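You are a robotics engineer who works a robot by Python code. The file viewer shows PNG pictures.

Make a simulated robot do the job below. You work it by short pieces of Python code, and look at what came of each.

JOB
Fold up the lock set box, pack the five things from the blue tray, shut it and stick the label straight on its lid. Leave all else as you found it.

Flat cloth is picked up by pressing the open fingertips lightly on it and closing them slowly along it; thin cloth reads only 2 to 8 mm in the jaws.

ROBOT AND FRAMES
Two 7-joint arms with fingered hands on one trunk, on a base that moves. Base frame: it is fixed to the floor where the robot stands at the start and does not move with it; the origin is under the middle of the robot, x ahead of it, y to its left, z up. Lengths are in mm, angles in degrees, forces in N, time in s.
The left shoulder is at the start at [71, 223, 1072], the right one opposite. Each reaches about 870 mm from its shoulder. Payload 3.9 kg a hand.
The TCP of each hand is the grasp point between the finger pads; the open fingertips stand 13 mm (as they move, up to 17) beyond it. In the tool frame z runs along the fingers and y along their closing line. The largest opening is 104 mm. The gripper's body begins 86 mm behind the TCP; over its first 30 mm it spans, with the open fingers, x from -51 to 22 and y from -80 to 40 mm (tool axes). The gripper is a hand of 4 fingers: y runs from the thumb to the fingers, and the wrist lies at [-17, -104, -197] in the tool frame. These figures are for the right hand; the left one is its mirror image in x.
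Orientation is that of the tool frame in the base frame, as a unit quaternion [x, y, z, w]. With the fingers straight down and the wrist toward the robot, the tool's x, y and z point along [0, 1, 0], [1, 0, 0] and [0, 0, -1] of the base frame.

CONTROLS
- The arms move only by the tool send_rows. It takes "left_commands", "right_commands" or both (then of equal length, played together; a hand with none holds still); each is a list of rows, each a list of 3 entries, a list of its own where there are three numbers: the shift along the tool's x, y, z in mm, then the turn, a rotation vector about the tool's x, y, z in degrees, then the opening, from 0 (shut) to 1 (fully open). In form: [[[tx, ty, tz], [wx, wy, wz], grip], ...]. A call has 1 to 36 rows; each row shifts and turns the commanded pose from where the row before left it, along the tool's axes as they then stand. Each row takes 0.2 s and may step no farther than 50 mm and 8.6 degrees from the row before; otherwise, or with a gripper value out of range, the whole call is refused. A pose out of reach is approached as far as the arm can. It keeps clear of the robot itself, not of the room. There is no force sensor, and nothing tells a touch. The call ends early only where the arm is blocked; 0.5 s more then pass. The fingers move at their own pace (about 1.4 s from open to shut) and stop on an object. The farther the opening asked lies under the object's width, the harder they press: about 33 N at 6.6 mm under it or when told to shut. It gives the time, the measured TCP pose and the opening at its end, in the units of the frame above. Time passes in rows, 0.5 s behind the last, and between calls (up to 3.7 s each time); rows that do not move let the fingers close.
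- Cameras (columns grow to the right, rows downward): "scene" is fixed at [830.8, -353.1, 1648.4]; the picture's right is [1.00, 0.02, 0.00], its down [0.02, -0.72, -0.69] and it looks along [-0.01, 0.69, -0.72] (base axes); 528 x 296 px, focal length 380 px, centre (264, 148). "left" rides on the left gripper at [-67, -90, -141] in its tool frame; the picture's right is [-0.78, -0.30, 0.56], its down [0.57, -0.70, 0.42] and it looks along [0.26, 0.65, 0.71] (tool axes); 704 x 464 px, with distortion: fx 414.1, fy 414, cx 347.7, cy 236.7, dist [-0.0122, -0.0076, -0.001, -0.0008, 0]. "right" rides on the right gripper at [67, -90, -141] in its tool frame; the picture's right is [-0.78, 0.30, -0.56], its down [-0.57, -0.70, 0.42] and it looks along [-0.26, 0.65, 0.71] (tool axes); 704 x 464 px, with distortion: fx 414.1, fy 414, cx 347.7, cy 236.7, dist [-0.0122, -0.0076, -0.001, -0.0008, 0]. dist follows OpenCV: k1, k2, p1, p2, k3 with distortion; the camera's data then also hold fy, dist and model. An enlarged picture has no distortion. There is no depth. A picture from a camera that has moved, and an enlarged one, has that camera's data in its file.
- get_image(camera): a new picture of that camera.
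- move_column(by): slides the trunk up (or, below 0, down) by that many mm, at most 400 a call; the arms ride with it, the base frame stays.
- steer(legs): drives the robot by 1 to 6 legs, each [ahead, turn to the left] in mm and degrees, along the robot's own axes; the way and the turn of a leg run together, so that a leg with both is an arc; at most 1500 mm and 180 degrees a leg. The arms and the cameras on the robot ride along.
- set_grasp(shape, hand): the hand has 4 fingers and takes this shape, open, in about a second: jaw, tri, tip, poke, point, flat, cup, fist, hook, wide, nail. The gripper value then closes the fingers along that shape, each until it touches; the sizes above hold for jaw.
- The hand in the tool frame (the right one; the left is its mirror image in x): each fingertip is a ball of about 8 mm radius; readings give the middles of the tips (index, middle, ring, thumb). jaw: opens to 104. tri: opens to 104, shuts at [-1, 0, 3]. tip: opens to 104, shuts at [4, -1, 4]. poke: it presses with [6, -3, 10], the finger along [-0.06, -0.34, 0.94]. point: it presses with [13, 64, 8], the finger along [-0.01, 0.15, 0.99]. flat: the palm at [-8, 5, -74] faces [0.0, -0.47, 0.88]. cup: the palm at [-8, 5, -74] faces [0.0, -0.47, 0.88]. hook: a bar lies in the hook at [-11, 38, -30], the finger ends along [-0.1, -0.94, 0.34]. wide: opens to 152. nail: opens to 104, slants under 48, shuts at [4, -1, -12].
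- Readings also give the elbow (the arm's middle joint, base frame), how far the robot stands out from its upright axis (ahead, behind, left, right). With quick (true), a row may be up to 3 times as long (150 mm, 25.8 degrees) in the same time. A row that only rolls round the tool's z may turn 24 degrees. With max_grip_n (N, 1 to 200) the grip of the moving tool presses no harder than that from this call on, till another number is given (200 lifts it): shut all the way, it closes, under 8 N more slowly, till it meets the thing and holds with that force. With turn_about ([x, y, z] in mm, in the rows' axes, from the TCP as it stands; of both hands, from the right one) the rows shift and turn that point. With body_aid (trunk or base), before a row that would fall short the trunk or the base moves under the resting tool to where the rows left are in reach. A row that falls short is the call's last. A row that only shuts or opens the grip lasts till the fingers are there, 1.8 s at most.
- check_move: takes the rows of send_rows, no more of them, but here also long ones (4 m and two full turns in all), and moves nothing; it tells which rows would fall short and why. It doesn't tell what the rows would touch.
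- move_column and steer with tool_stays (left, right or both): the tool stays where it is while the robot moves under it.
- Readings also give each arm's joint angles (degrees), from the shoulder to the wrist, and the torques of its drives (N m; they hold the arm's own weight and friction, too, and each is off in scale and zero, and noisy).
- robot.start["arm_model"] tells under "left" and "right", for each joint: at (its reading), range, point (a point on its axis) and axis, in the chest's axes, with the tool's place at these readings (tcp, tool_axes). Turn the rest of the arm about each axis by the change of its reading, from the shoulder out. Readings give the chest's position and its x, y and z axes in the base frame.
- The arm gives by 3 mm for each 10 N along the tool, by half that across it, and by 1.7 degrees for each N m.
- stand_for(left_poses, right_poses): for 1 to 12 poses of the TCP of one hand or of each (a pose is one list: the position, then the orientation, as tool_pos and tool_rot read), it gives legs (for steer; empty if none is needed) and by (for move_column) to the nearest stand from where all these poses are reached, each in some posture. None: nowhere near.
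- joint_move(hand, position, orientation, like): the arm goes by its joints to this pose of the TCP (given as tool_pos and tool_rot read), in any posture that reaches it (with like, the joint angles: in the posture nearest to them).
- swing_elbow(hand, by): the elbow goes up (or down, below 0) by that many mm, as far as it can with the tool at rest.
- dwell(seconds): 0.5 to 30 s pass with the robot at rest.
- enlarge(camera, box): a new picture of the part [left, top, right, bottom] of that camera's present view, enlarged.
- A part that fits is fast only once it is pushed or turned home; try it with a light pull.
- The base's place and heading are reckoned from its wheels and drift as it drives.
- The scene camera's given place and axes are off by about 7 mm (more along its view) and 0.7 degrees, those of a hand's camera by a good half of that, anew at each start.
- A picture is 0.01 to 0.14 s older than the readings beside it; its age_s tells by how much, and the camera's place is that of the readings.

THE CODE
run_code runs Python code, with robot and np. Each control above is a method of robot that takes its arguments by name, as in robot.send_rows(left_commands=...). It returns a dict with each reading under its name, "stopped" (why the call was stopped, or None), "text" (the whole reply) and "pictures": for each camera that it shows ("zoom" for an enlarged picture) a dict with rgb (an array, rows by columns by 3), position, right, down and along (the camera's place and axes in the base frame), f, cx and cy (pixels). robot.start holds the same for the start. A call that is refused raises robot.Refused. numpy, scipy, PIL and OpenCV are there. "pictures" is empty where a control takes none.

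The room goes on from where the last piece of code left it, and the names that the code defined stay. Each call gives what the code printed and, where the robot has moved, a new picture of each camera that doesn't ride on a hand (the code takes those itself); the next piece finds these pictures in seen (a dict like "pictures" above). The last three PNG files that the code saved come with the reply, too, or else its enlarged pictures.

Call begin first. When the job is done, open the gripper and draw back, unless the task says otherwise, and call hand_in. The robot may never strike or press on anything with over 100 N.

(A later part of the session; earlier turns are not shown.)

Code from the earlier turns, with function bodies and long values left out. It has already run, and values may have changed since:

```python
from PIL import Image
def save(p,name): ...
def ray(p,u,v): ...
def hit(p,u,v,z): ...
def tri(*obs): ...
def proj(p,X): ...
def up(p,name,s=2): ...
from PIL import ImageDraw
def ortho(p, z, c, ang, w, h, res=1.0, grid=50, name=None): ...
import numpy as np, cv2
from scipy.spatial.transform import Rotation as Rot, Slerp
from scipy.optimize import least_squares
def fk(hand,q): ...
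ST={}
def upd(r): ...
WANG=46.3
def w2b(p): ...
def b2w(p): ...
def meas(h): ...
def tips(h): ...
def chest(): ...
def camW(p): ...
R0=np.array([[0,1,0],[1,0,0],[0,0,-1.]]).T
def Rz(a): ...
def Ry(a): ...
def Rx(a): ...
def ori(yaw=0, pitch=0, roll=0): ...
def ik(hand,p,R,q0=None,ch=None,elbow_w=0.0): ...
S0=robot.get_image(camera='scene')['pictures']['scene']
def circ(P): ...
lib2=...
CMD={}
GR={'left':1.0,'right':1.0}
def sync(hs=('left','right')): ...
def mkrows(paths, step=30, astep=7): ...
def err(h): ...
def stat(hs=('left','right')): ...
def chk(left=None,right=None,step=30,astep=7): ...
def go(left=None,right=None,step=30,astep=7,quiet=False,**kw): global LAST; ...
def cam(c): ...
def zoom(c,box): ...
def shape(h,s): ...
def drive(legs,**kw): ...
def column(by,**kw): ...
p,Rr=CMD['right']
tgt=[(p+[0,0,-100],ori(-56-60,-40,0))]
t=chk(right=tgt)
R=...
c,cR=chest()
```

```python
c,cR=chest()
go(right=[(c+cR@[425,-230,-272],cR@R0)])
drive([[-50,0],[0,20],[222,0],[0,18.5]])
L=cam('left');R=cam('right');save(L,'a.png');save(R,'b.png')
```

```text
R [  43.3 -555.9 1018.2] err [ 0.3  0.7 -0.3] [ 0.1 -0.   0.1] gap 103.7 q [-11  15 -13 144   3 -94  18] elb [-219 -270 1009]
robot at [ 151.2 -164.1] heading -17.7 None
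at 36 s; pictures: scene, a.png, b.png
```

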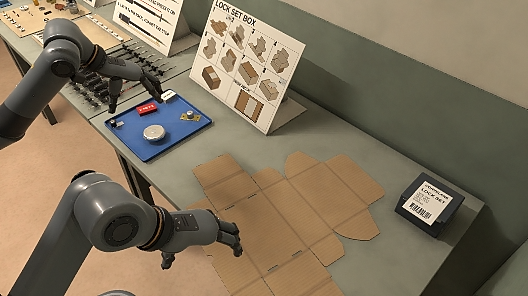

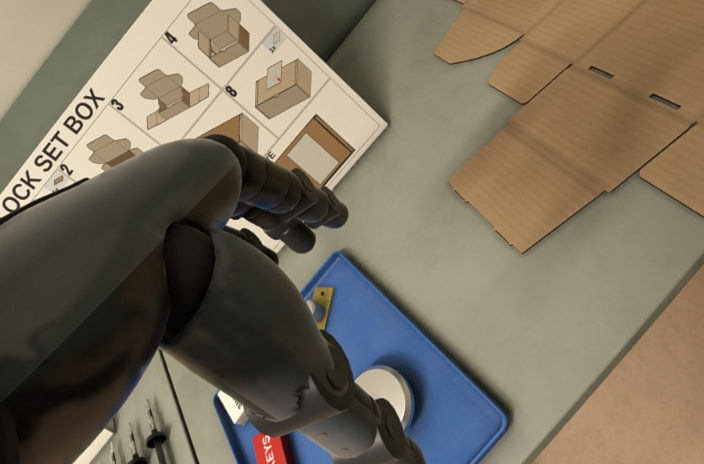

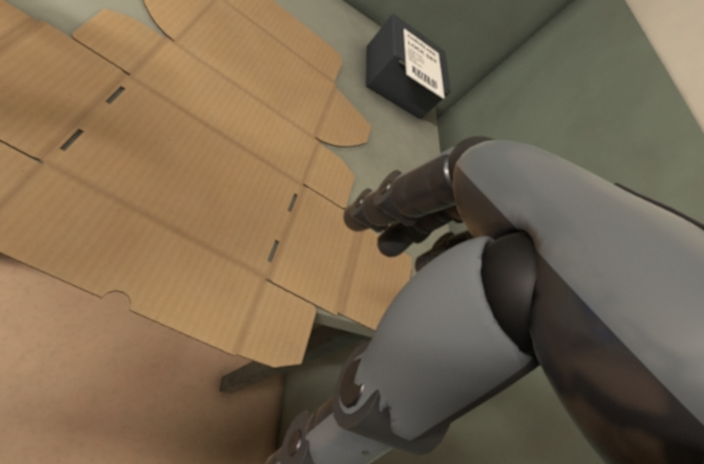

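```python
V=[]
def snap(h):
    p=cam(h);V.append((h,p,meas(h)));return p
snap('left');snap('right')
for w in [([640,-500,1000],ori(10,-10,0)),([660,-560,960],ori(45,-15,0)),([600,-430,960],ori(-25,0,0)),([700,-520,1020],ori(20,-25,15)),([600,-600,1020],ori(-10,0,0))]:
    t=chk(right=[w])
    if 'every row' in t: go(right=[w]);snap('right')
    else: print(t)
for w in [([640,-250,1000],ori(-35,-10,0)),([680,-280,960],ori(-65,-15,0)),([600,-300,960],ori(-15,0,0)),([720,-300,1020],ori(-40,-25,-15)),([620,-120,1020],ori(-20,0,0))]:
    t=chk(left=[w])
    if 'every row' in t: go(left=[w]);snap('left')
    else: print(t)
def sheet(ims,name,cols=3,s=0.5):
    ims=[Image.fromarray(i['rgb']) if isinstance(i,dict) else i for i in ims]
    w=int(max(i.width for i in ims)*s);h=int(max(i.height for i in ims)*s)
    I=Image.new('RGB',(w*cols,h*((len(ims)+cols-1)//cols)))
    for k,i in enumerate(ims): I.paste(i.resize((int(i.width*s),int(i.height*s)),Image.LANCZOS),((k%cols)*w,(k//cols)*h))
    I.save(name)
sheet([v[1] for v in V],'a.png',4,0.45)
```

```text
R [ 639.7 -501.5 1000.8] err [-0.3 -1.5  0.8] [-0.  -0.1 -0.1] gap 103.7 q [ 23  18 -13 108  27 -96   1] elb [ 269 -509 1048]
R [ 659.7 -562.   959.1] err [-0.3 -2.  -0.9] [0.  0.3 0.2] gap 103.7 q [ 33  26 -14  86  49 -94 -39] elb [ 304 -551 1093]
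R [ 599.8 -430.6  960.8] err [-0.2 -0.6  0.8] [-0.1 -0.1 -0.3] gap 103.7 q [  6  12 -32 118 -11 -89  41] elb [ 188 -457 1009]
R [ 701.4 -520.6 1021.5] err [ 1.4 -0.6  1.5] [-0.  -0.3  0.1] gap 103.7 q [  51   19  -12   66   48 -104  -12] elb [ 382 -525 1148]
R [ 600.7 -600.  1021.6] err [0.7 0.  1.6] [0.2 0.1 0.1] gap 103.7 q [ 12  23  -2 117  22 -89   9] elb [ 205 -530 1033]
L [ 638.6 -251.4 1002.5] err [-1.4 -1.4  2.5] [0.1 0.2 0.2] gap 103.7 q [  18   14  -31  120   12 -101   26] elb [ 409   34 1031]
L [ 681.8 -282.8  958.3] err [ 1.8 -2.8 -1.7] [0.1 0.3 0.2] gap 103.7 q [ 29  16 -31 101  32 -93  -1] elb [ 462   21 1060]
L [ 599.8 -302.4  958.8] err [-0.2 -2.4 -1.2] [0.2 0.1 0.1] gap 103.7 q [ 14  12 -50 116 -13 -94  56] elb [ 381   34 1016]
L [ 719.6 -302.  1021.2] err [-0.4 -2.   1.2] [-0.1  0.4  0.1] gap 103.7 q [  43   13  -22   86   44 -102   21] elb [ 512  -19 1108]
L [ 624.5 -123.7 1021.3] err [ 4.5 -3.7  1.3] [ 0.3  0.3 -0.2] gap 103.7 q [ -3  30 -24 143   7 -94  35] elb [ 338  151 1033]
at 56 s; pictures: scene, a.png
```

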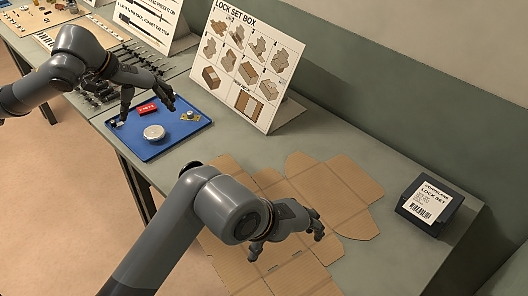

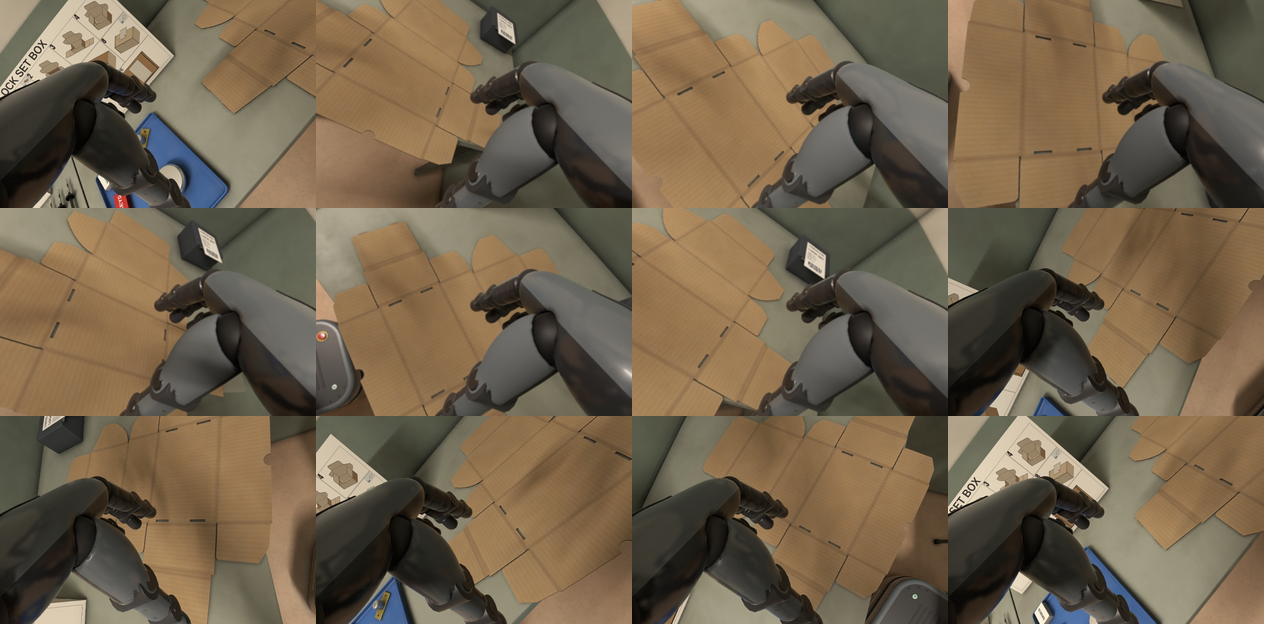

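```python
go(right=[([480,-620,1020],ori(-18,0,0))])
Sz=zoom('scene',[180,170,340,280]); V.append(('scene',Sz,None))
sl0=[hit(V[1][1],*uv,797) for uv in[(72,140),(116,95),(273,250),(293,202)]];print(sl0)
def patch(p,c,half=30,res=0.25,z=797):
    n=int(2*half/res);jj,ii=np.meshgrid(np.arange(n),np.arange(n))
    X=np.stack([c[0]+half-ii*res,c[1]+half-jj*res,np.full(ii.shape,z,float)],-1)
    uv=proj(p,X.reshape(-1,3)).reshape(n,n,2).astype(np.float32)
    return cv2.remap(p['rgb'],uv[...,0],uv[...,1],cv2.INTER_CUBIC),X
OBS=[];tiles=[]
for i,(h,p,_) in enumerate(V):
    for k,c in enumerate(sl0):
        im,X=patch(p,c);f=cv2.GaussianBlur(im.astype(np.float32),(0,0),1.5);ch=f[...,0]
        med=np.median(ch);m=(ch<med*0.68).astype(np.uint8)
        n,lab,st,cen=cv2.connectedComponentsWithStats(m)
        best=None
        for j in range(1,n):
            x,y,w,hh,ar=st[j]
            if 1200<ar<4000 and x>0 and y>0 and x+w<240 and y+hh<240 and 90<hh<140 and med>60:
                best=j
        if best:
            x,y=cen[best];P=[c[0]+30-y*.25,c[1]+30-x*.25,797];uv=proj(p,P)[0];OBS.append((i,k,uv))
            im=im.copy();cv2.circle(im,(int(x),int(y)),4,(255,0,0),-1)
        tiles.append(Image.fromarray(im))
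sheet(tiles,'a.png',12,0.4);print(len(OBS))
```

```text
R [ 481.3 -622.9 1020.3] err [ 1.3 -2.9  0.3] [-0.1 -0.1  0.1] gap 103.7 q [ -7  22   7 136  22 -91   9] elb [ 103 -500 1023]
[array([ 675.1, -355.6,  797. ]), array([ 746.1, -369.5,  797. ]), array([ 635.8, -559.1,  797. ]), array([ 706.2, -573.8,  797. ])]
42
at 57 s; pictures: scene, a.png
```

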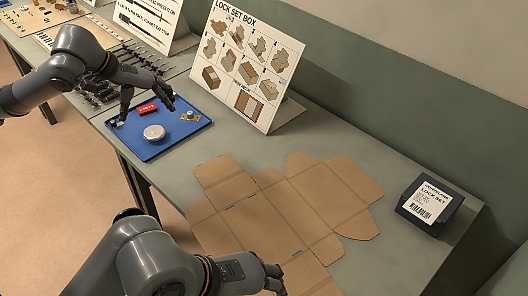

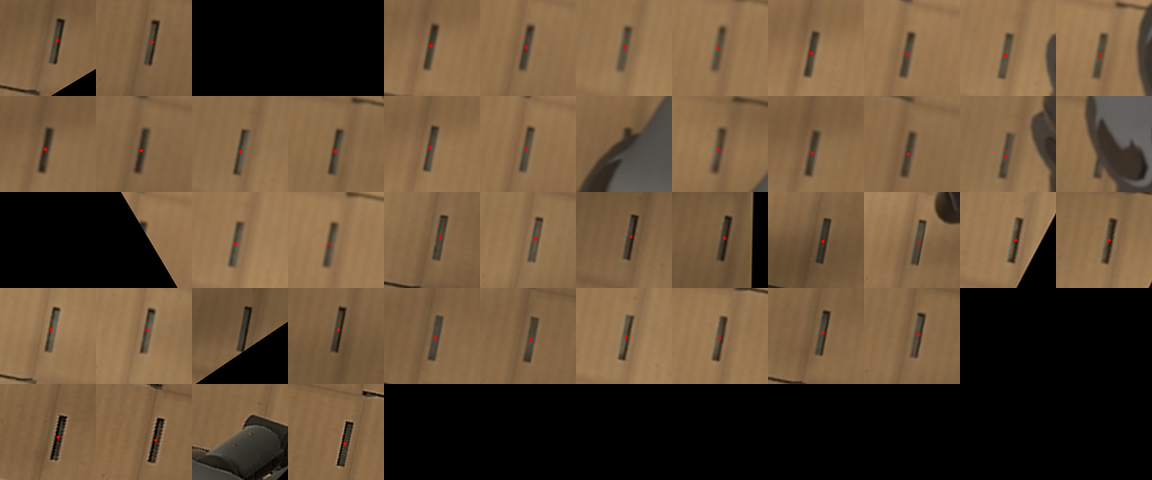

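```python
def corr(p,x):
    q=dict(p);M=np.stack([p['right'],p['down'],p['along']],1)
    q['position']=p['position']+M@x[:3];M2=M@Rot.from_rotvec(np.radians(x[3:6])).as_matrix()
    q['right'],q['down'],q['along']=M2.T;return q
def unpack(x): return {'left':x[0:6],'right':x[6:12]},x[12:20].reshape(4,2),x[20],x[21:].reshape(-1,6)
def res(x):
    C,P,z,N=unpack(x);r=[]
    for i,k,uv in OBS:
        h,p,_=V[i]
        if h=='scene': continue
        r+=list((proj(corr(p,C[h]+N[i]),[*P[k],z])[0]-uv)/0.3)
    for h in C: r+=list(C[h][:3]/3)+list(C[h][3:]/0.35)
    r+=list((N/np.array([.6,.6,.6,.1,.1,.1])).ravel())
    return np.array(r)
x0=np.r_[np.zeros(12),np.array(sl0)[:,:2].ravel(),797,np.zeros(6*12)]
s=least_squares(res,x0);C,P,z,N=unpack(s.x)
np.set_printoptions(precision=2);print(C,P,z,np.sqrt(np.mean(s.fun**2)));print(N.std(0))
cov=np.linalg.inv(s.jac.T@s.jac);print(np.sqrt(np.diag(cov))[:21]);np.set_printoptions(precision=1)
print(np.linalg.norm(P[0]-P[1]),np.linalg.norm(P[0]-P[2]),P.mean(0),np.degrees(np.arctan2(*((P[0]+P[1]-P[2]-P[3])[::-1])))-90)
for i,k,uv in OBS:
    if V[i][0]=='scene': print(k,hit(V[i][1],*uv,z)[:2]-P[k])
print({k:v for k,v in Sz.items() if k!='rgb'})
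```

```text
{'left': array([-2.34,  2.24, -2.5 ,  0.21,  0.39, -0.01]), 'right': array([ 3.06, -1.68,  1.6 ,  0.05, -0.06, -0.23])} [[ 672.58 -357.19]
 [ 741.23 -370.53]
 [ 633.71 -557.84]
 [ 702.52 -571.08]] 804.9422120623018 0.4533693323324289
[0.27 0.29 0.24 0.04 0.05 0.05]
[1.23 1.28 1.42 0.17 0.16 0.14 1.27 1.25 1.24 0.16 0.16 0.14 0.69 0.69 0.77 0.74 0.72 0.86 0.78 0.93 1.41]
69.9319423830314 204.37404674804839 [ 687.5 -464.2] -10.944997111045097
0 [-4.2 -9.2]
1 [ -4.1 -10.8]
3 [ -7.2 -10.8]
{'position': array([ 318.7, -844.6, 1648.4]), 'right': array([ 0.7, -0.7,  0. ]), 'down': array([-0.5, -0.5, -0.7]), 'along': array([ 0.5,  0.5, -0.7]), 'f': 1021.3, 'cx': 274.8, 'cy': -59.2, 'age_s': 0.064}
at 57 s; pictures: none, as the robot has not moved
```

```python
CC={'left':C['left'].copy(),'right':C['right'].copy(),'scene':np.zeros(6)}
def cam(c): return corr(camW(robot.get_image(camera=c)['pictures'][c]),CC[c])
def zoom(c,box): return corr(camW(robot.enlarge(camera=c,box=[float(x) for x in box])['pictures']['zoom']),CC[c])
VC=[corr(V[i][1],CC[V[i][0]]+N[i]) for i in range(12)]
BOX=dict(c=P.mean(0),yaw=-10.95); ZB=804.9
ortho(VC[10],ZB,BOX['c']+Rz(BOX['yaw'])[:2,:2]@[100,0],BOX['yaw'],640,600,0.6,50,'a.png')
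ortho(VC[5],ZB,BOX['c']+Rz(BOX['yaw'])[:2,:2]@[100,0],BOX['yaw'],640,600,0.6,50,'b.png')
```

```text
at 57 s; pictures: a.png, b.png
```

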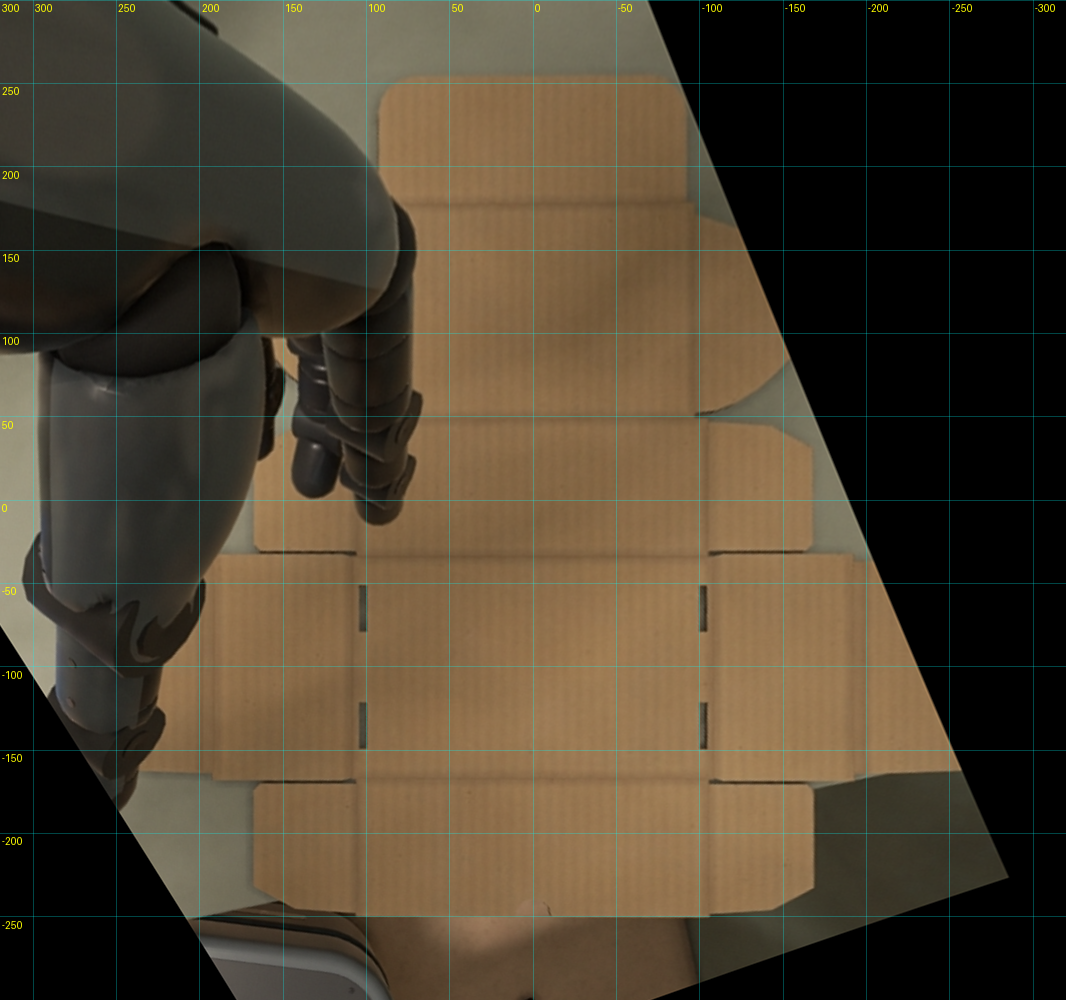

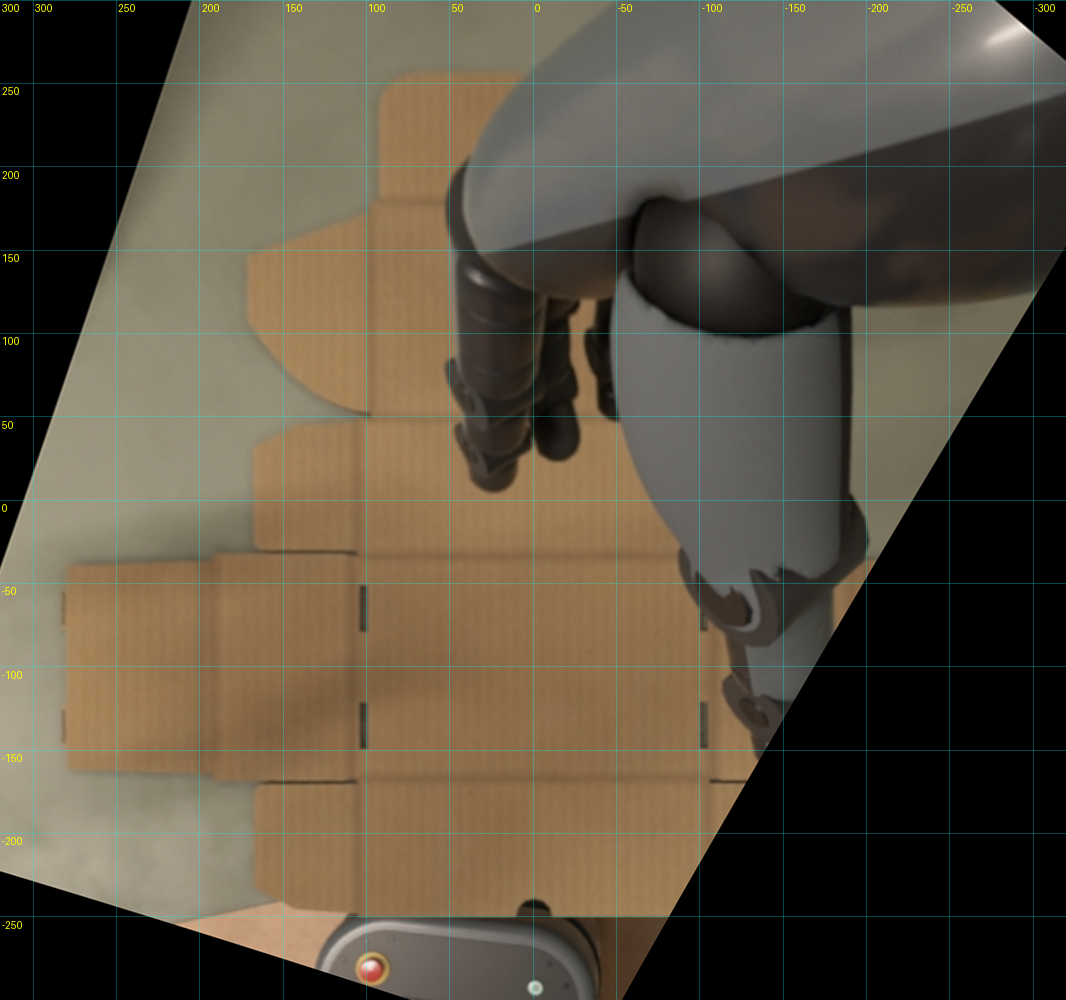

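```python
def bx(u,v,z=0,B=None):
    B=B or BOX; return np.r_[B['c']+Rz(B['yaw'])[:2,:2]@[u,v],ZB+z]
def tobox(p,B=None):
    B=B or BOX; p=np.array(p,float); return np.concatenate([(p[...,:2]-B['c'])@Rz(B['yaw'])[:2,:2],p[...,2:3]-ZB],-1)
go(right=[([420,-620,1020],ori(-30,0,0))],quiet=True)
feats=[(61,280,5),(-61,280,5),(35,102,5),(-35,102,5),(35,-102,10),(228,172,5),(345,85,5),(345,-85,10),(135,165,5),(135,-165,10),(-135,165,5)]
OS=[]
def chroma(im):
    f=im.astype(np.float32)+1; return cv2.GaussianBlur(np.clip((f[...,0]-f[...,1])/(f[...,0]+f[...,1]),-0.05,0.2),(0,0),1.5)
tl=[]
for u,v,vi in feats:
    X=bx(u,v);uv=proj(Sz,X)[0];uv0=proj(camW(S0),X)[0]
    Z=zoom('scene',[max(0,uv0[0]-44),max(0,min(246,uv0[1]-25)),min(528,uv0[0]+44),min(296,max(0,min(246,uv0[1]-25))+50)])
    a,_=patch(Z,X,45,0.5,ZB);b,_=patch(VC[vi],X,24,0.5,ZB)
    m=cv2.matchTemplate(chroma(a),chroma(b),cv2.TM_CCOEFF_NORMED);_,mx,_,loc=cv2.minMaxLoc(m)
    d=np.array([-(loc[1]-42)*.5,-(loc[0]-42)*.5,0]);print(u,v,round(mx,2),d)
    if mx>0.8: OS.append((Z,X,proj(Z,X+d)[0]))
def rs(x): return np.r_[np.concatenate([(proj(corr(Z,x),X)[0]-uv)/1.5 for Z,X,uv in OS]),x[:3]/10,x[3:]/1.0]
s=least_squares(rs,np.zeros(6));print(s.x,s.fun);CC['scene']=s.x
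```

```text
61 280 0.99 [ -2.5 -11.5   0. ]
-61 280 0.99 [-2. -9.  0.]
35 102 0.9 [ -5. -11.   0.]
-35 102 0.87 [-3.5 -9.5  0. ]
35 -102 0.89 [ -6.  -13.5   0. ]
228 172 0.99 [ -6.  -15.5   0. ]
345 85 0.99 [ -8.5 -17.5   0. ]
345 -85 0.99 [ -9. -18.   0.]
135 165 0.99 [ -5. -13.   0.]
135 -165 0.99 [ -9. -13.   0.]
-135 165 0.86 [-8. -8.  0.]
[-7.   3.4 14.7  0.6  0.  -0.9] [-0.9  0.7 -1.6  0.7  0.3  0.6 -1.3  1.9 -2.8  0.3  0.1 -0.4  0.5 -0.7 -1.  -0.6  0.4  0.3  2.5  0.5  3.6 -3.3 -0.7  0.3  1.5  0.6  0.  -0.9]
at 58 s; pictures: scene, 084_zoom.png, 085_zoom.png, 086_zoom.png
```

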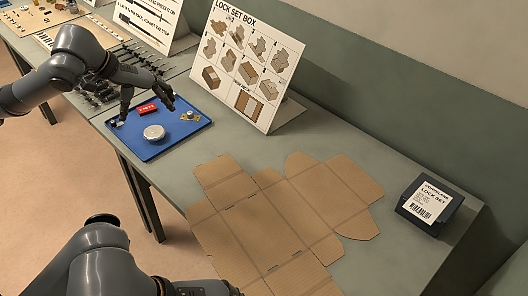

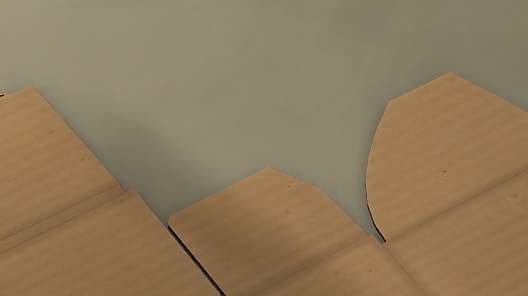

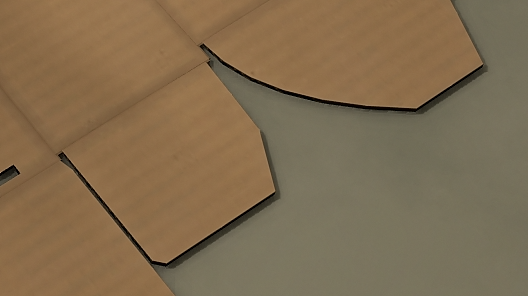

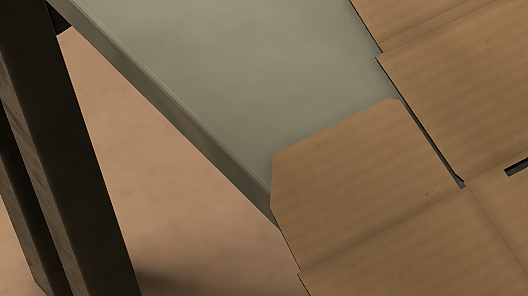

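```python
wl=[([680,-120,1040],ori(-55,25,0))];wr=[([560,-400,1000],ori(0,0,0))]
print(chk(left=wl,right=wr))
go(left=wl,right=wr)
L=cam('left');save(L,'a.png');print(L['position'],proj(L,tips('right')))
```

```text
every row is in reach
left fingertips at the last pose, as now bent (base frame): [[610.0, 388.0, 1062.0], [615.0, 411.0, 1062.0], [617.0, 435.0, 1065.0], [504.0, 416.0, 1014.0]]
right fingertips at the last pose, as now bent (base frame): [[709.0, 180.0, 998.0], [727.0, 165.0, 997.0], [744.0, 148.0, 1001.0], [636.0, 86.0, 1000.0]]
L [ 680.6 -121.6 1040.4] err [ 0.6 -1.6  0.4] [-0.   0.1  0.3] gap 103.7 q [-13  40  -2 137  52 -52 -10] elb [ 307  212 1069]
R [ 560.1 -399.7 1003.8] err [0.1 0.3 3.8] [ 0.1 -0.1 -0.3] gap 103.8 q [  2  12 -29 132   2 -92  17] elb [ 169 -455 1010]
[ 544.   -40.7 1131.3] [[586.2  50.5]
 [586.6  39.4]
 [587.1  21.9]
 [801.3 -65.7]]
at 61 s; pictures: scene, a.png
```

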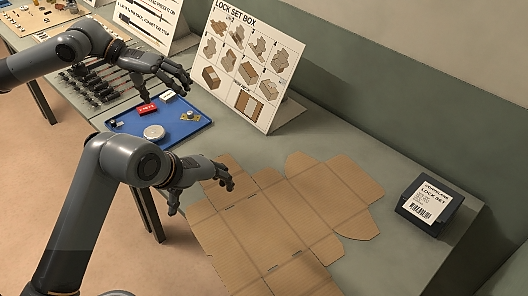

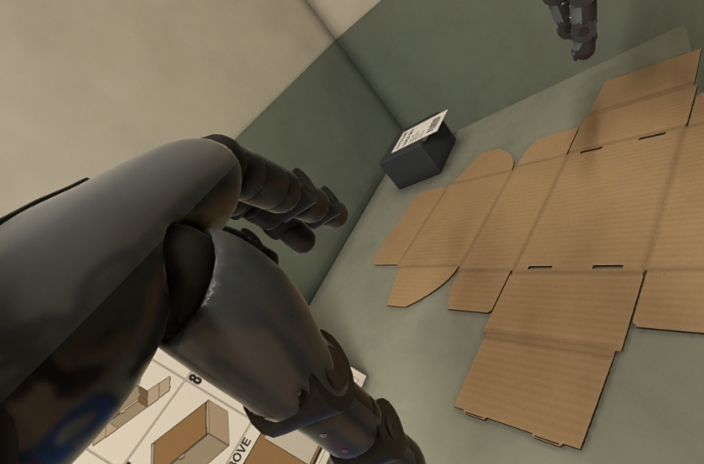

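```python
wl=[([660,-150,1020],ori(-75,30,0))];wr=[([660,-430,930],ori(0,0,0))]
print(chk(left=wl,right=wr)[:60])
go(left=wl,right=wr)
def planeview(p,o,ex,ey,xr,yr,res=0.5,grid=20,name=None):
    # image right = ex, image up = ey, origin o
    W=int(abs(xr[1]-xr[0])/res);H=int(abs(yr[1]-yr[0])/res);jj,ii=np.meshgrid(np.arange(W),np.arange(H))
    X=np.array(o)+(xr[0]+jj*res)[...,None]*np.array(ex)+(yr[1]-ii*res)[...,None]*np.array(ey)
    uv=proj(p,X.reshape(-1,3)).reshape(H,W,2).astype(np.float32)
    I=Image.fromarray(cv2.remap(p['rgb'],uv[...,0],uv[...,1],cv2.INTER_CUBIC))
    if grid:
        d=ImageDraw.Draw(I,'RGBA')
        for x in range(int(np.ceil(xr[0]/grid))*grid,int(xr[1])+1,grid):
            d.line([((x-xr[0])/res,0),((x-xr[0])/res,H)],fill=(0,255,255,110 if x==0 else 45));d.text(((x-xr[0])/res+2,1),str(x),fill=(255,255,0,255))
        for y in range(int(np.ceil(yr[0]/grid))*grid,int(yr[1])+1,grid):
            d.line([(0,(yr[1]-y)/res),(W,(yr[1]-y)/res)],fill=(0,255,255,110 if y==0 else 45));d.text((1,(yr[1]-y)/res+1),str(y),fill=(255,255,0,255))
    if name:I.save(name)
    return I
def bright(I,g=0.6): return Image.fromarray((255*(np.array(I)/255.)**g).astype(np.uint8))
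L=cam('left');save(L,'a.png');print(L['position'],proj(L,tips('right')))
p,Rr=meas('right');bright(planeview(L,p+Rr[:,0]*5,-Rr[:,1],-Rr[:,2],(-130,170),(-30,230))).save('b.png')
```

```text
every row is in reach
left fingertips at the last pose, as n
L [ 659.2 -150.1 1018.8] err [-0.8 -0.1 -1.2] [ 0.2 -0.2 -0.1] gap 103.7 q [ -9  44  -2 130  84 -52 -38] elb [ 337  224 1084]
R [ 660.3 -430.2  931.7] err [ 0.3 -0.2  1.7] [ 0.1 -0.1 -0.3] gap 103.8 q [ 13  13 -26 107   8 -76  16] elb [ 227 -472 1020]
[ 557.7  -21.7 1098.1] [[412.3 224.4]
 [413.2 215.4]
 [413.  202.6]
 [511.6 159.7]]
at 62 s; pictures: scene, a.png, b.png
```

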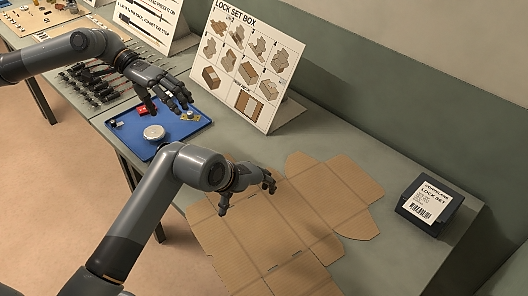

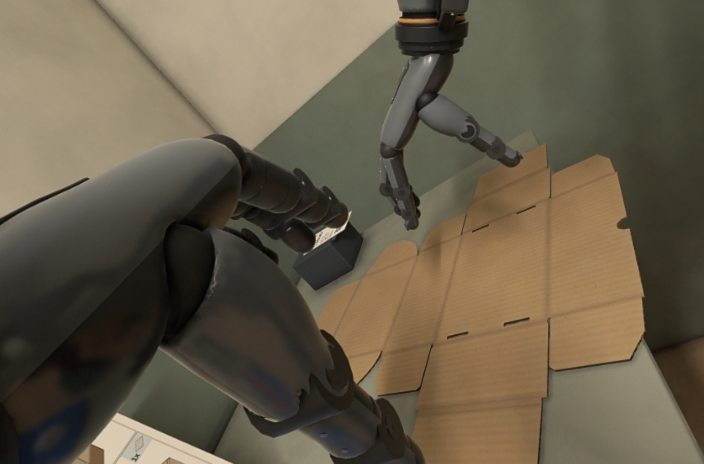

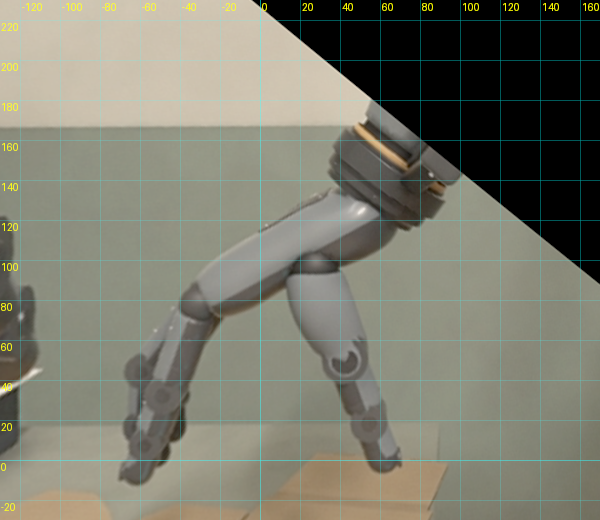

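```python
SH={}
def hv(label):
    Z=zoom('left',[320,20,600,260]);p,Rr=meas('right')
    I=bright(planeview(Z,p+Rr[:,0]*8,-Rr[:,1],-Rr[:,2],(-125,85),(-25,135),0.5))
    ImageDraw.Draw(I).text((200,20),label,fill=(255,0,0));print(label,ST['right_finger_gap'],ST['right_fingertips']);SH[label]=(I,ST['right_fingertips']);return I
ims=[]
for s_,gs in(('jaw',(0.5,0.2,0)),('nail',(0.45,0.25,0)),('tip',(0,)),('point',(1,)),('poke',(1,)),('flat',(1,)),('hook',(1,)),('fist',(1,))):
    shape('right',s_)
    for g in gs:
        if g<1: go(right=[(None,None,g)],quiet=True)
        ims.append(hv(f'{s_} {g}'))
sheet(ims[:6],'a.png',3,1);sheet(ims[6:],'b.png',3,1)
```

```text
jaw 0.5 51.4 [[9.7, 33.6, 4.1], [-11.4, 33.3, 4.0], [-32.0, 33.7, 0.0], [0.3, -33.8, 3.5]]
jaw 0.2 20.2 [[7.9, 18.6, 4.1], [-11.3, 18.0, 3.8], [-31.8, 18.4, 0.5], [0.0, -18.9, 2.9]]
jaw 0 0.0 [[6.3, 4.6, 4.0], [-11.4, 2.7, 3.1], [-30.1, 3.3, 0.9], [-1.1, -4.7, 1.9]]
nail 0.45 46.9 [[10.7, 29.9, -12.2], [-11.2, -3.1, -45.8], [-29.9, -6.6, -54.6], [0.5, -32.3, -13.1]]
nail 0.25 25.4 [[9.0, 20.5, -11.3], [-11.2, -3.1, -45.8], [-29.9, -6.6, -54.6], [1.9, -22.1, -12.7]]
nail 0 0.2 [[6.3, 4.8, -11.6], [-11.2, -3.1, -45.8], [-29.9, -6.6, -54.6], [0.7, -8.0, -12.4]]
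tip 0 1.4 [[7.3, 3.2, 3.7], [-11.2, -3.1, -45.8], [-29.9, -6.6, -54.6], [0.5, -16.3, 2.6]]
point 1 0.1 [[13.2, 64.0, 0.0], [-11.0, -6.1, -52.8], [-29.9, -10.0, -59.0], [20.2, 33.3, -28.1]]
poke 1 0.1 [[6.0, -5.1, 1.2], [-11.3, -2.8, -40.5], [-30.1, -7.7, -49.4], [16.7, 0.9, -34.1]]
flat 1 0.1 [[15.8, 91.1, -18.5], [-11.0, 102.1, -15.4], [-38.3, 92.4, -18.0], [44.2, 53.2, -43.9]]
hook 1 39.9 [[11.7, 34.8, -14.7], [-10.8, 40.9, -6.6], [-33.0, 34.5, -12.7], [46.3, 49.8, -42.2]]
fist 1 0.2 [[8.1, -6.5, -52.6], [-10.0, -8.2, -51.4], [-30.0, -10.0, -57.0], [24.0, 19.4, -17.8]]
at 87 s; pictures: scene, a.png, b.png
```

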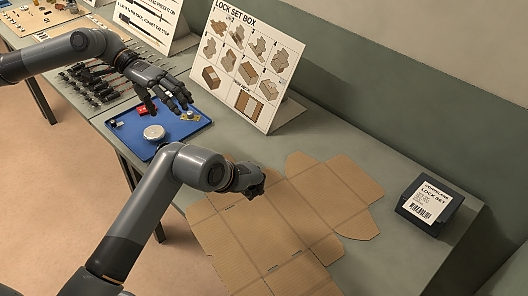

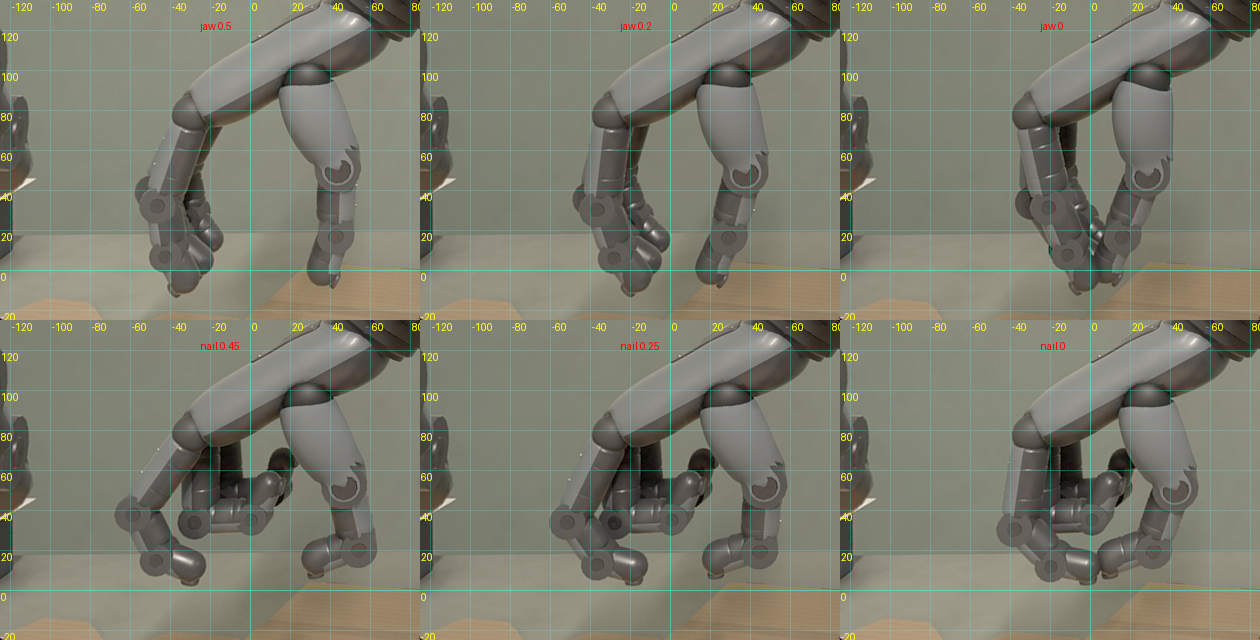

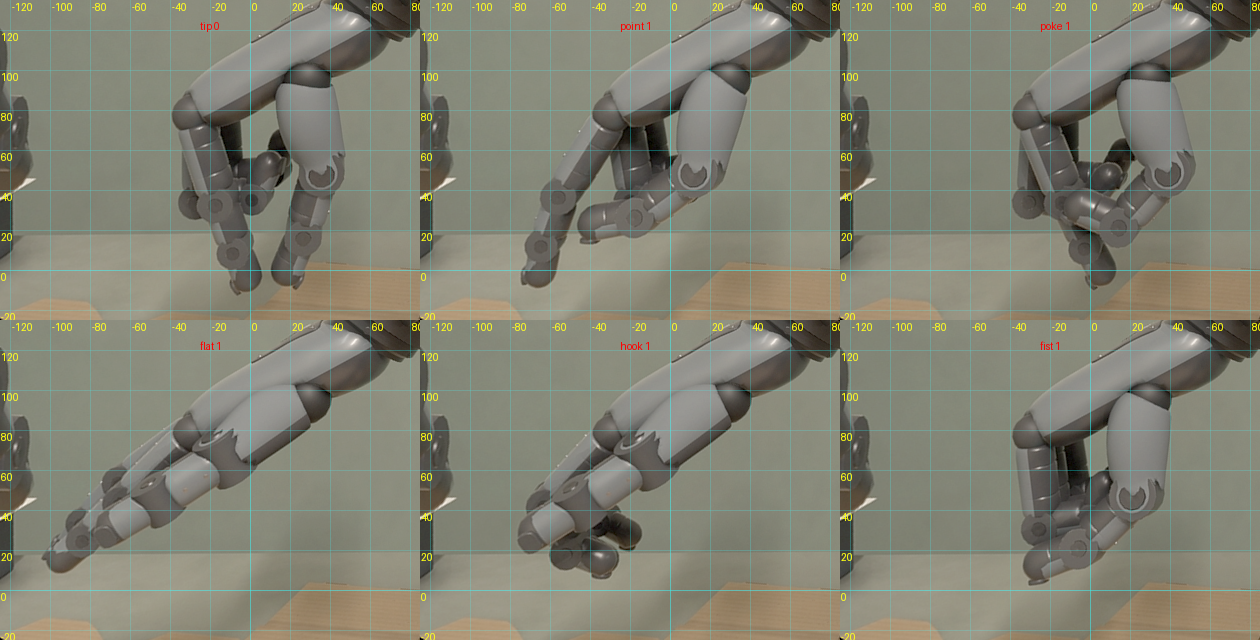

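```python
def blend(hs,k=0.6):
    for h in hs:
        e=err(h);CMD[h]=(CMD[h][0]+k*e[0],Rot.from_rotvec(np.radians(e[1]*k)).as_matrix()@CMD[h][1])
def air(left=None,right=None,**kw):
    ok=go(left=left,right=right,**kw);blend([h for h,v in(('left',left),('right',right)) if v]);return ok
shape('right','jaw')
ZT=801.5
print('edge',[hit(VC[0],*uv,ZT) for uv in[(703,240),(600,388)]])
print('tray',[hit(VC[0],*uv,ZT+12) for uv in[(338,252),(510,425)]],'sign',hit(VC[0],388,125,ZT))
Rp=ori(-11,1.3,0);p0=bx(50,0,12)
air(right=[(p0+[0,0,40],Rp)],left=[([620,-100,1020],ori(-30,0,0))])
air(right=[(p0+[0,0,8],Rp)])
for dz in(4,2,0,-2,-4):
    go(right=[(p0+[0,0,dz],Rp)],quiet=True)
    print(dz,err('right'),tips('right')[:,2]-8,np.array(ST['right_fingertips'])[:,1:].ravel(),ST['right_joint torques'])
```

```text
edge [array([ 581.5, -258.4,  801.5]), array([ 568.3, -125.7,  801.5])]
tray [array([846.5, -61.1, 813.5]), array([593.1, -61.4, 813.5])] sign [ 939.1 -226.9  801.5]
L [ 620.  -101.5 1022.6] err [-0.  -1.5  2.6] [ 0.  -0.1  0.1] gap 103.7 q [ -8  18 -14 144  11 -94  12] elb [ 297  110 1012]
R [ 737.  -473.2  857.8] err [0.4 0.4 0.9] [-0.  -0.2 -0.1] gap 103.8 q [ 24  12 -28  78   5 -59  29] elb [ 279 -481 1039]
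R [ 737.5 -473.1  824.3] err [ 0.9  0.5 -0.6] [-0.1 -0.1 -0.1] gap 103.8 q [ 24  11 -29  72   4 -53  30] elb [ 280 -473 1038]
4 (array([ 0.3, -0.3, -0. ]), array([ 0.4,  0.1, -0.1])) [810.5 810.5 813.5 810.3] [ 58.6   3.6  59.1   3.5  60.3   0.4 -59.6   1.4] [15.43, -0.29, 3.19, 8.13, -1.06, 0.73, -0.11]
2 (array([-0.1,  0.4, -0. ]), array([ 0.4,  0.1, -0.1])) [808.5 808.5 811.5 808.3] [ 58.6   3.6  59.1   3.5  60.3   0.4 -59.6   1.4] [15.74, -0.38, 2.9, 8.57, -1.08, 0.72, -0.03]
0 (array([-0.5,  0.5,  0.3]), array([ 0.4,  0.1, -0.1])) [806.8 806.8 809.8 806.6] [ 58.6   3.6  59.1   3.5  60.3   0.4 -59.6   1.4] [14.38, 0.02, 2.9, 8.7, -1.09, 0.7, -0.07]
-2 (array([-0.7,  1.2, -0.4]), array([ 0.4,  0.1, -0.1])) [804.1 804.1 807.1 803.9] [ 58.6   3.6  59.1   3.5  60.3   0.4 -59.6   1.4] [15.37, -0.37, 2.88, 8.76, -1.09, 0.69, -0.08]
-4 (array([0.4, 0.4, 1.6]), array([0.3, 0.1, 0.1])) [804.1 804.1 807.1 803.9] [ 58.6   3.6  59.1   3.5  60.3   0.4 -59.6   1.4] [14.1, 1.06, 2.91, 8.38, -1.03, 0.63, -0.12]
at 94 s; pictures: scene
```

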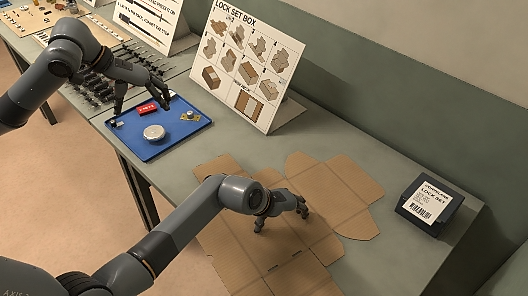

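```python
for dz in(-5,):
    go(right=[(p0+[0,0,dz],Rp)],quiet=True)
    print(dz,err('right'),tips('right')[:,2]-8,np.array(ST['right_fingertips'])[:,1:].ravel(),ST['right_joint torques'])
B2=dict(c=np.array([624.,-395.]),yaw=0.)
go(right=[(bx(50,0,7,B2),ori(0,1.3,0))],step=8,astep=1.5)
print(tips('right')[:,2]-8,ST['right_fingertips'])
air(right=[(bx(50,0,60,B2),None)])
air(right=[([560,-480,1000],ori(0,-15,0))])
R=cam('right');L=cam('left')
ortho(R,ZB,B2['c']+[100,0],0,640,600,0.8,50,'a.png')
```

```text
-5 (array([0.3, 0.3, 2.6]), array([0.3, 0.1, 0.1])) [804.1 804.1 807.1 803.9] [ 58.6   3.6  59.1   3.5  60.3   0.4 -59.6   1.4] [14.02, 1.08, 2.82, 8.52, -0.97, 0.51, -0.12]
R [ 673.6 -396.2  814.1] err [-0.4 -1.2  2.2] [ 0.1 -0.1  0.3] gap 103.9 q [ 13  13 -36  88   3 -55  25] elb [ 222 -468 1019]
[804.  804.1 807.2 803.5] [[12.4, 58.6, 3.6], [-10.7, 61.2, 3.5], [-35.0, 60.3, 0.4], [0.8, -61.0, 1.1]]
R [ 674.5 -395.7  865.2] err [ 0.5 -0.7  0.3] [0.1 0.4 0.3] gap 103.2 q [ 14  14 -35  96   5 -63  24] elb [ 224 -475 1021]
R [ 557.6 -480.5 1001.5] err [-2.4 -0.5  1.5] [ 0.  -0.2 -0. ] gap 103.2 q [  13   24  -18  125   25 -104   17] elb [ 207 -526 1035]
at 100 s; pictures: scene, a.png
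```

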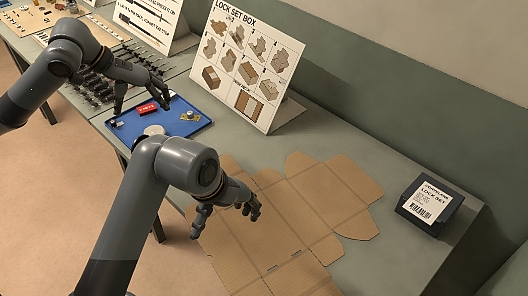

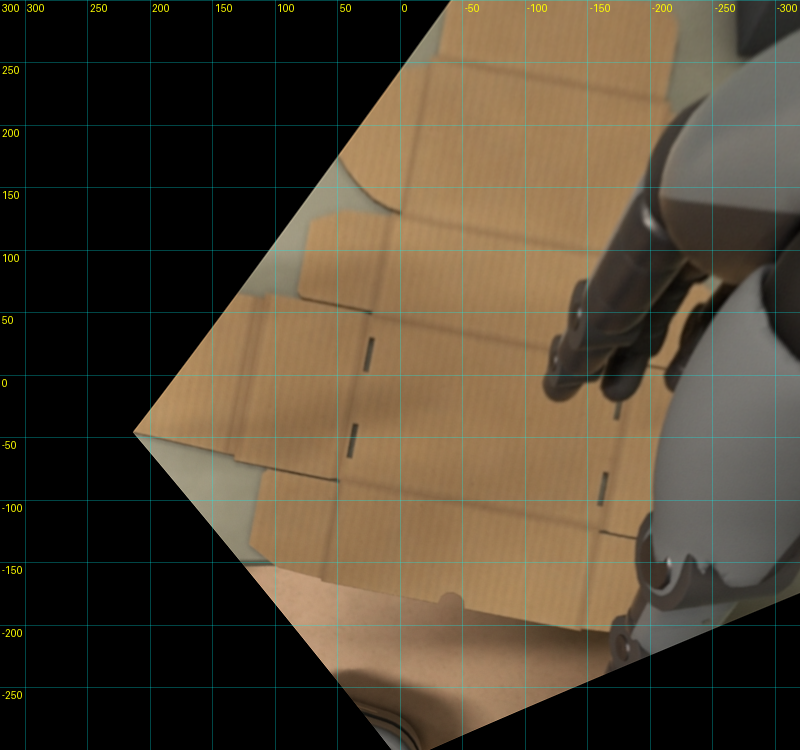

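```python
shape('right','flat');print(ST['right_fingertips'])
FT=np.array([-11,102.1,-15.4])
def tp(X,R,t): return np.array(X,float)-R@np.array(t,float)   # TCP so that tool point t is at X
Rf=ori(0,0,0)
X=bx(50,0,8)
air(right=[(tp(X+[0,0,30],Rf,FT),Rf)])
air(right=[(tp(X+[0,0,6],Rf,FT),Rf)])
for dz in(0,-2,-4):
    go(right=[(tp(X+[0,0,dz],Rf,FT),Rf)],quiet=True)
    print(dz,err('right'),tips('right')[:,2]-8,ST['right_fingertips'])
go(right=[(tp(X+[-25,25,-4],Rf,FT),Rf)],step=6)
print(tips('right'))
R=cam('right');ortho(R,ZB,B2['c']+[100,0],0,640,600,0.8,50,'a.png')
```

```text
[[16.6, 92.2, -20.1], [-11.2, 102.6, -15.8], [-38.0, 93.6, -20.2], [48.8, 52.0, -44.6]]
R [ 636.5 -462.5  825.4] err [ 2.   0.1 -2.1] [ 0.1  0.4 -0.1] gap 0.0 q [  7  19 -28  97  10 -58  16] elb [ 185 -492 1018]
R [ 634.1 -465.5  805.1] err [-0.4 -2.8  1.6] [-0.4 -0.   0. ] gap 0.0 q [  6  18 -29  94   9 -55  16] elb [ 179 -487 1015]
0 (array([-0.6, -0.1,  1.2]), array([-0.3,  0. ,  0. ])) [811.1 810.  814.9 837.9] [[15.7, 92.7, -20.5], [-11.8, 105.0, -19.3], [-39.0, 96.5, -24.1], [40.2, 56.4, -47.4]]
-2 (array([-0.3,  2. ,  0.7]), array([-0.3,  0. ,  0. ])) [808.6 807.5 812.4 835.4] [[15.7, 92.7, -20.5], [-11.8, 105.0, -19.3], [-39.0, 96.5, -24.1], [40.2, 56.4, -47.4]]
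-4 (array([-1.5,  1.4, -0.7]), array([ 0.1, -0.3,  0. ])) [806.3 804.7 809.4 832.6] [[16.2, 93.1, -20.9], [-11.8, 105.0, -19.3], [-39.0, 96.5, -24.1], [40.2, 56.4, -47.4]]
R [ 610.1 -437.7  793.3] err [ 0.6  0.  -0.2] [ 0.1 -0.3  0. ] gap 0.0 q [  1  17 -31  97   4 -53  18] elb [ 158 -473 1010]
[[ 702.  -421.2  814.2]
 [ 715.  -449.5  813.2]
 [ 706.5 -476.7  817.9]
 [ 666.2 -397.5  841.1]]
at 107 s; pictures: scene, a.png
```

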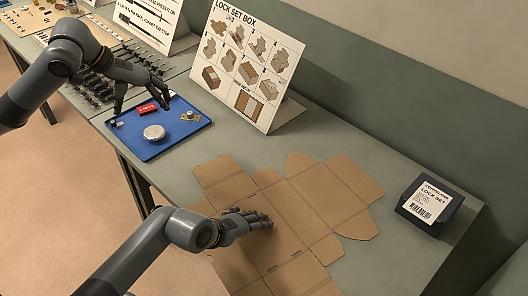

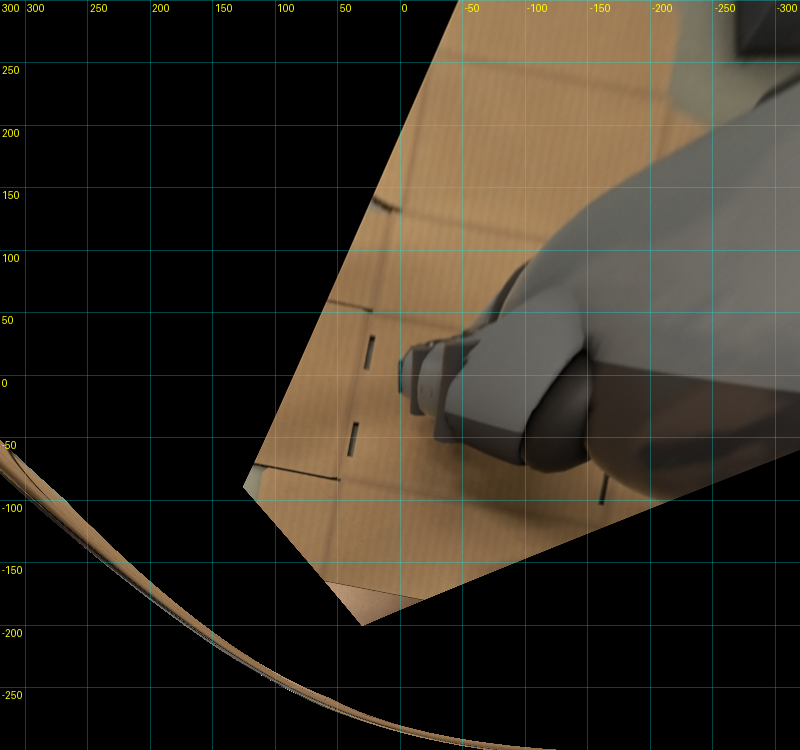

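```python
def slots(p,B=None,show=None):
    B=B or BOX;out=[]
    for u,v in((-35,102.2),(35,102.2),(-35,-102.2),(35,-102.2)):
        c=bx(u,v,0,B);im,X=patch(p,c,30,0.25,ZB);ch=cv2.GaussianBlur(im.astype(np.float32),(0,0),1.5)[...,0]
        med=np.median(ch);n,lab,st,cen=cv2.connectedComponentsWithStats((ch<med*0.68).astype(np.uint8))
        for j in range(1,n):
            x,y,w,hh,ar=st[j]
            if 1200<ar<4000 and x>0 and y>0 and x+w<240 and y+hh<240 and 90<max(hh,w)<140 and med>60:
                out.append(((u,v),np.array([c[0]+30-cen[j][1]*.25,c[1]+30-cen[j][0]*.25])))
    return out
def fitbox(obs):
    A=np.array([o[0] for o in obs],float);Bq=np.array([o[1] for o in obs]);a=A-A.mean(0);b=Bq-Bq.mean(0)
    yaw=np.degrees(np.arctan2((a[:,0]*b[:,1]-a[:,1]*b[:,0]).sum(),(a*b).sum()))
    return dict(c=Bq.mean(0)-Rz(yaw)[:2,:2]@A.mean(0),yaw=yaw)
p=CMD['right'][0]
for dz in(-2,-4,-6):
    go(right=[(p+[0,0,dz],Rf)],quiet=True)
    print(dz,err('right'),tips('right')[:,2]-8,ST['right_fingertips'])
go(right=[(p+[-15,15,-6],Rf)],step=5)
print(tips('right'))
R=cam('right');o=slots(R);print(o)
```

```text
-2 (array([-0.4,  1.9, -0.3]), array([ 0.1, -0.3,  0. ])) [804.1 803.1 807.8 831. ] [[16.5, 92.0, -20.4], [-11.8, 105.0, -19.3], [-39.0, 96.5, -24.1], [40.2, 56.4, -47.4]]
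-4 (array([ 0.9,  1.3, -0.1]), array([ 0. , -0.4,  0. ])) [802.4 802.5 806.1 829.2] [[16.5, 92.0, -20.4], [-11.0, 105.5, -20.4], [-39.0, 96.5, -24.1], [40.2, 56.4, -47.4]]
-6 (array([-0.3,  1.7,  0.8]), array([ 0.1, -0.3,  0. ])) [800.8 801.3 804.9 828.1] [[16.2, 93.0, -19.9], [-11.0, 105.5, -20.4], [-39.0, 96.5, -24.1], [40.2, 56.4, -47.4]]
R [ 596.  -420.9  788.3] err [1.5 1.8 0.8] [ 0.2 -0.2  0. ] gap 0.0 q [ -2  16 -32  99   1 -53  19] elb [ 143 -464 1010]
[[ 691.4 -404.1  812.2]
 [ 701.6 -432.2  810.5]
 [ 692.4 -459.9  812.6]
 [ 652.2 -380.8  836. ]]
[((-35, 102.2), array([ 672.2, -357.9])), ((35, 102.2), array([ 741.2, -371.2]))]
at 110 s; pictures: scene
```

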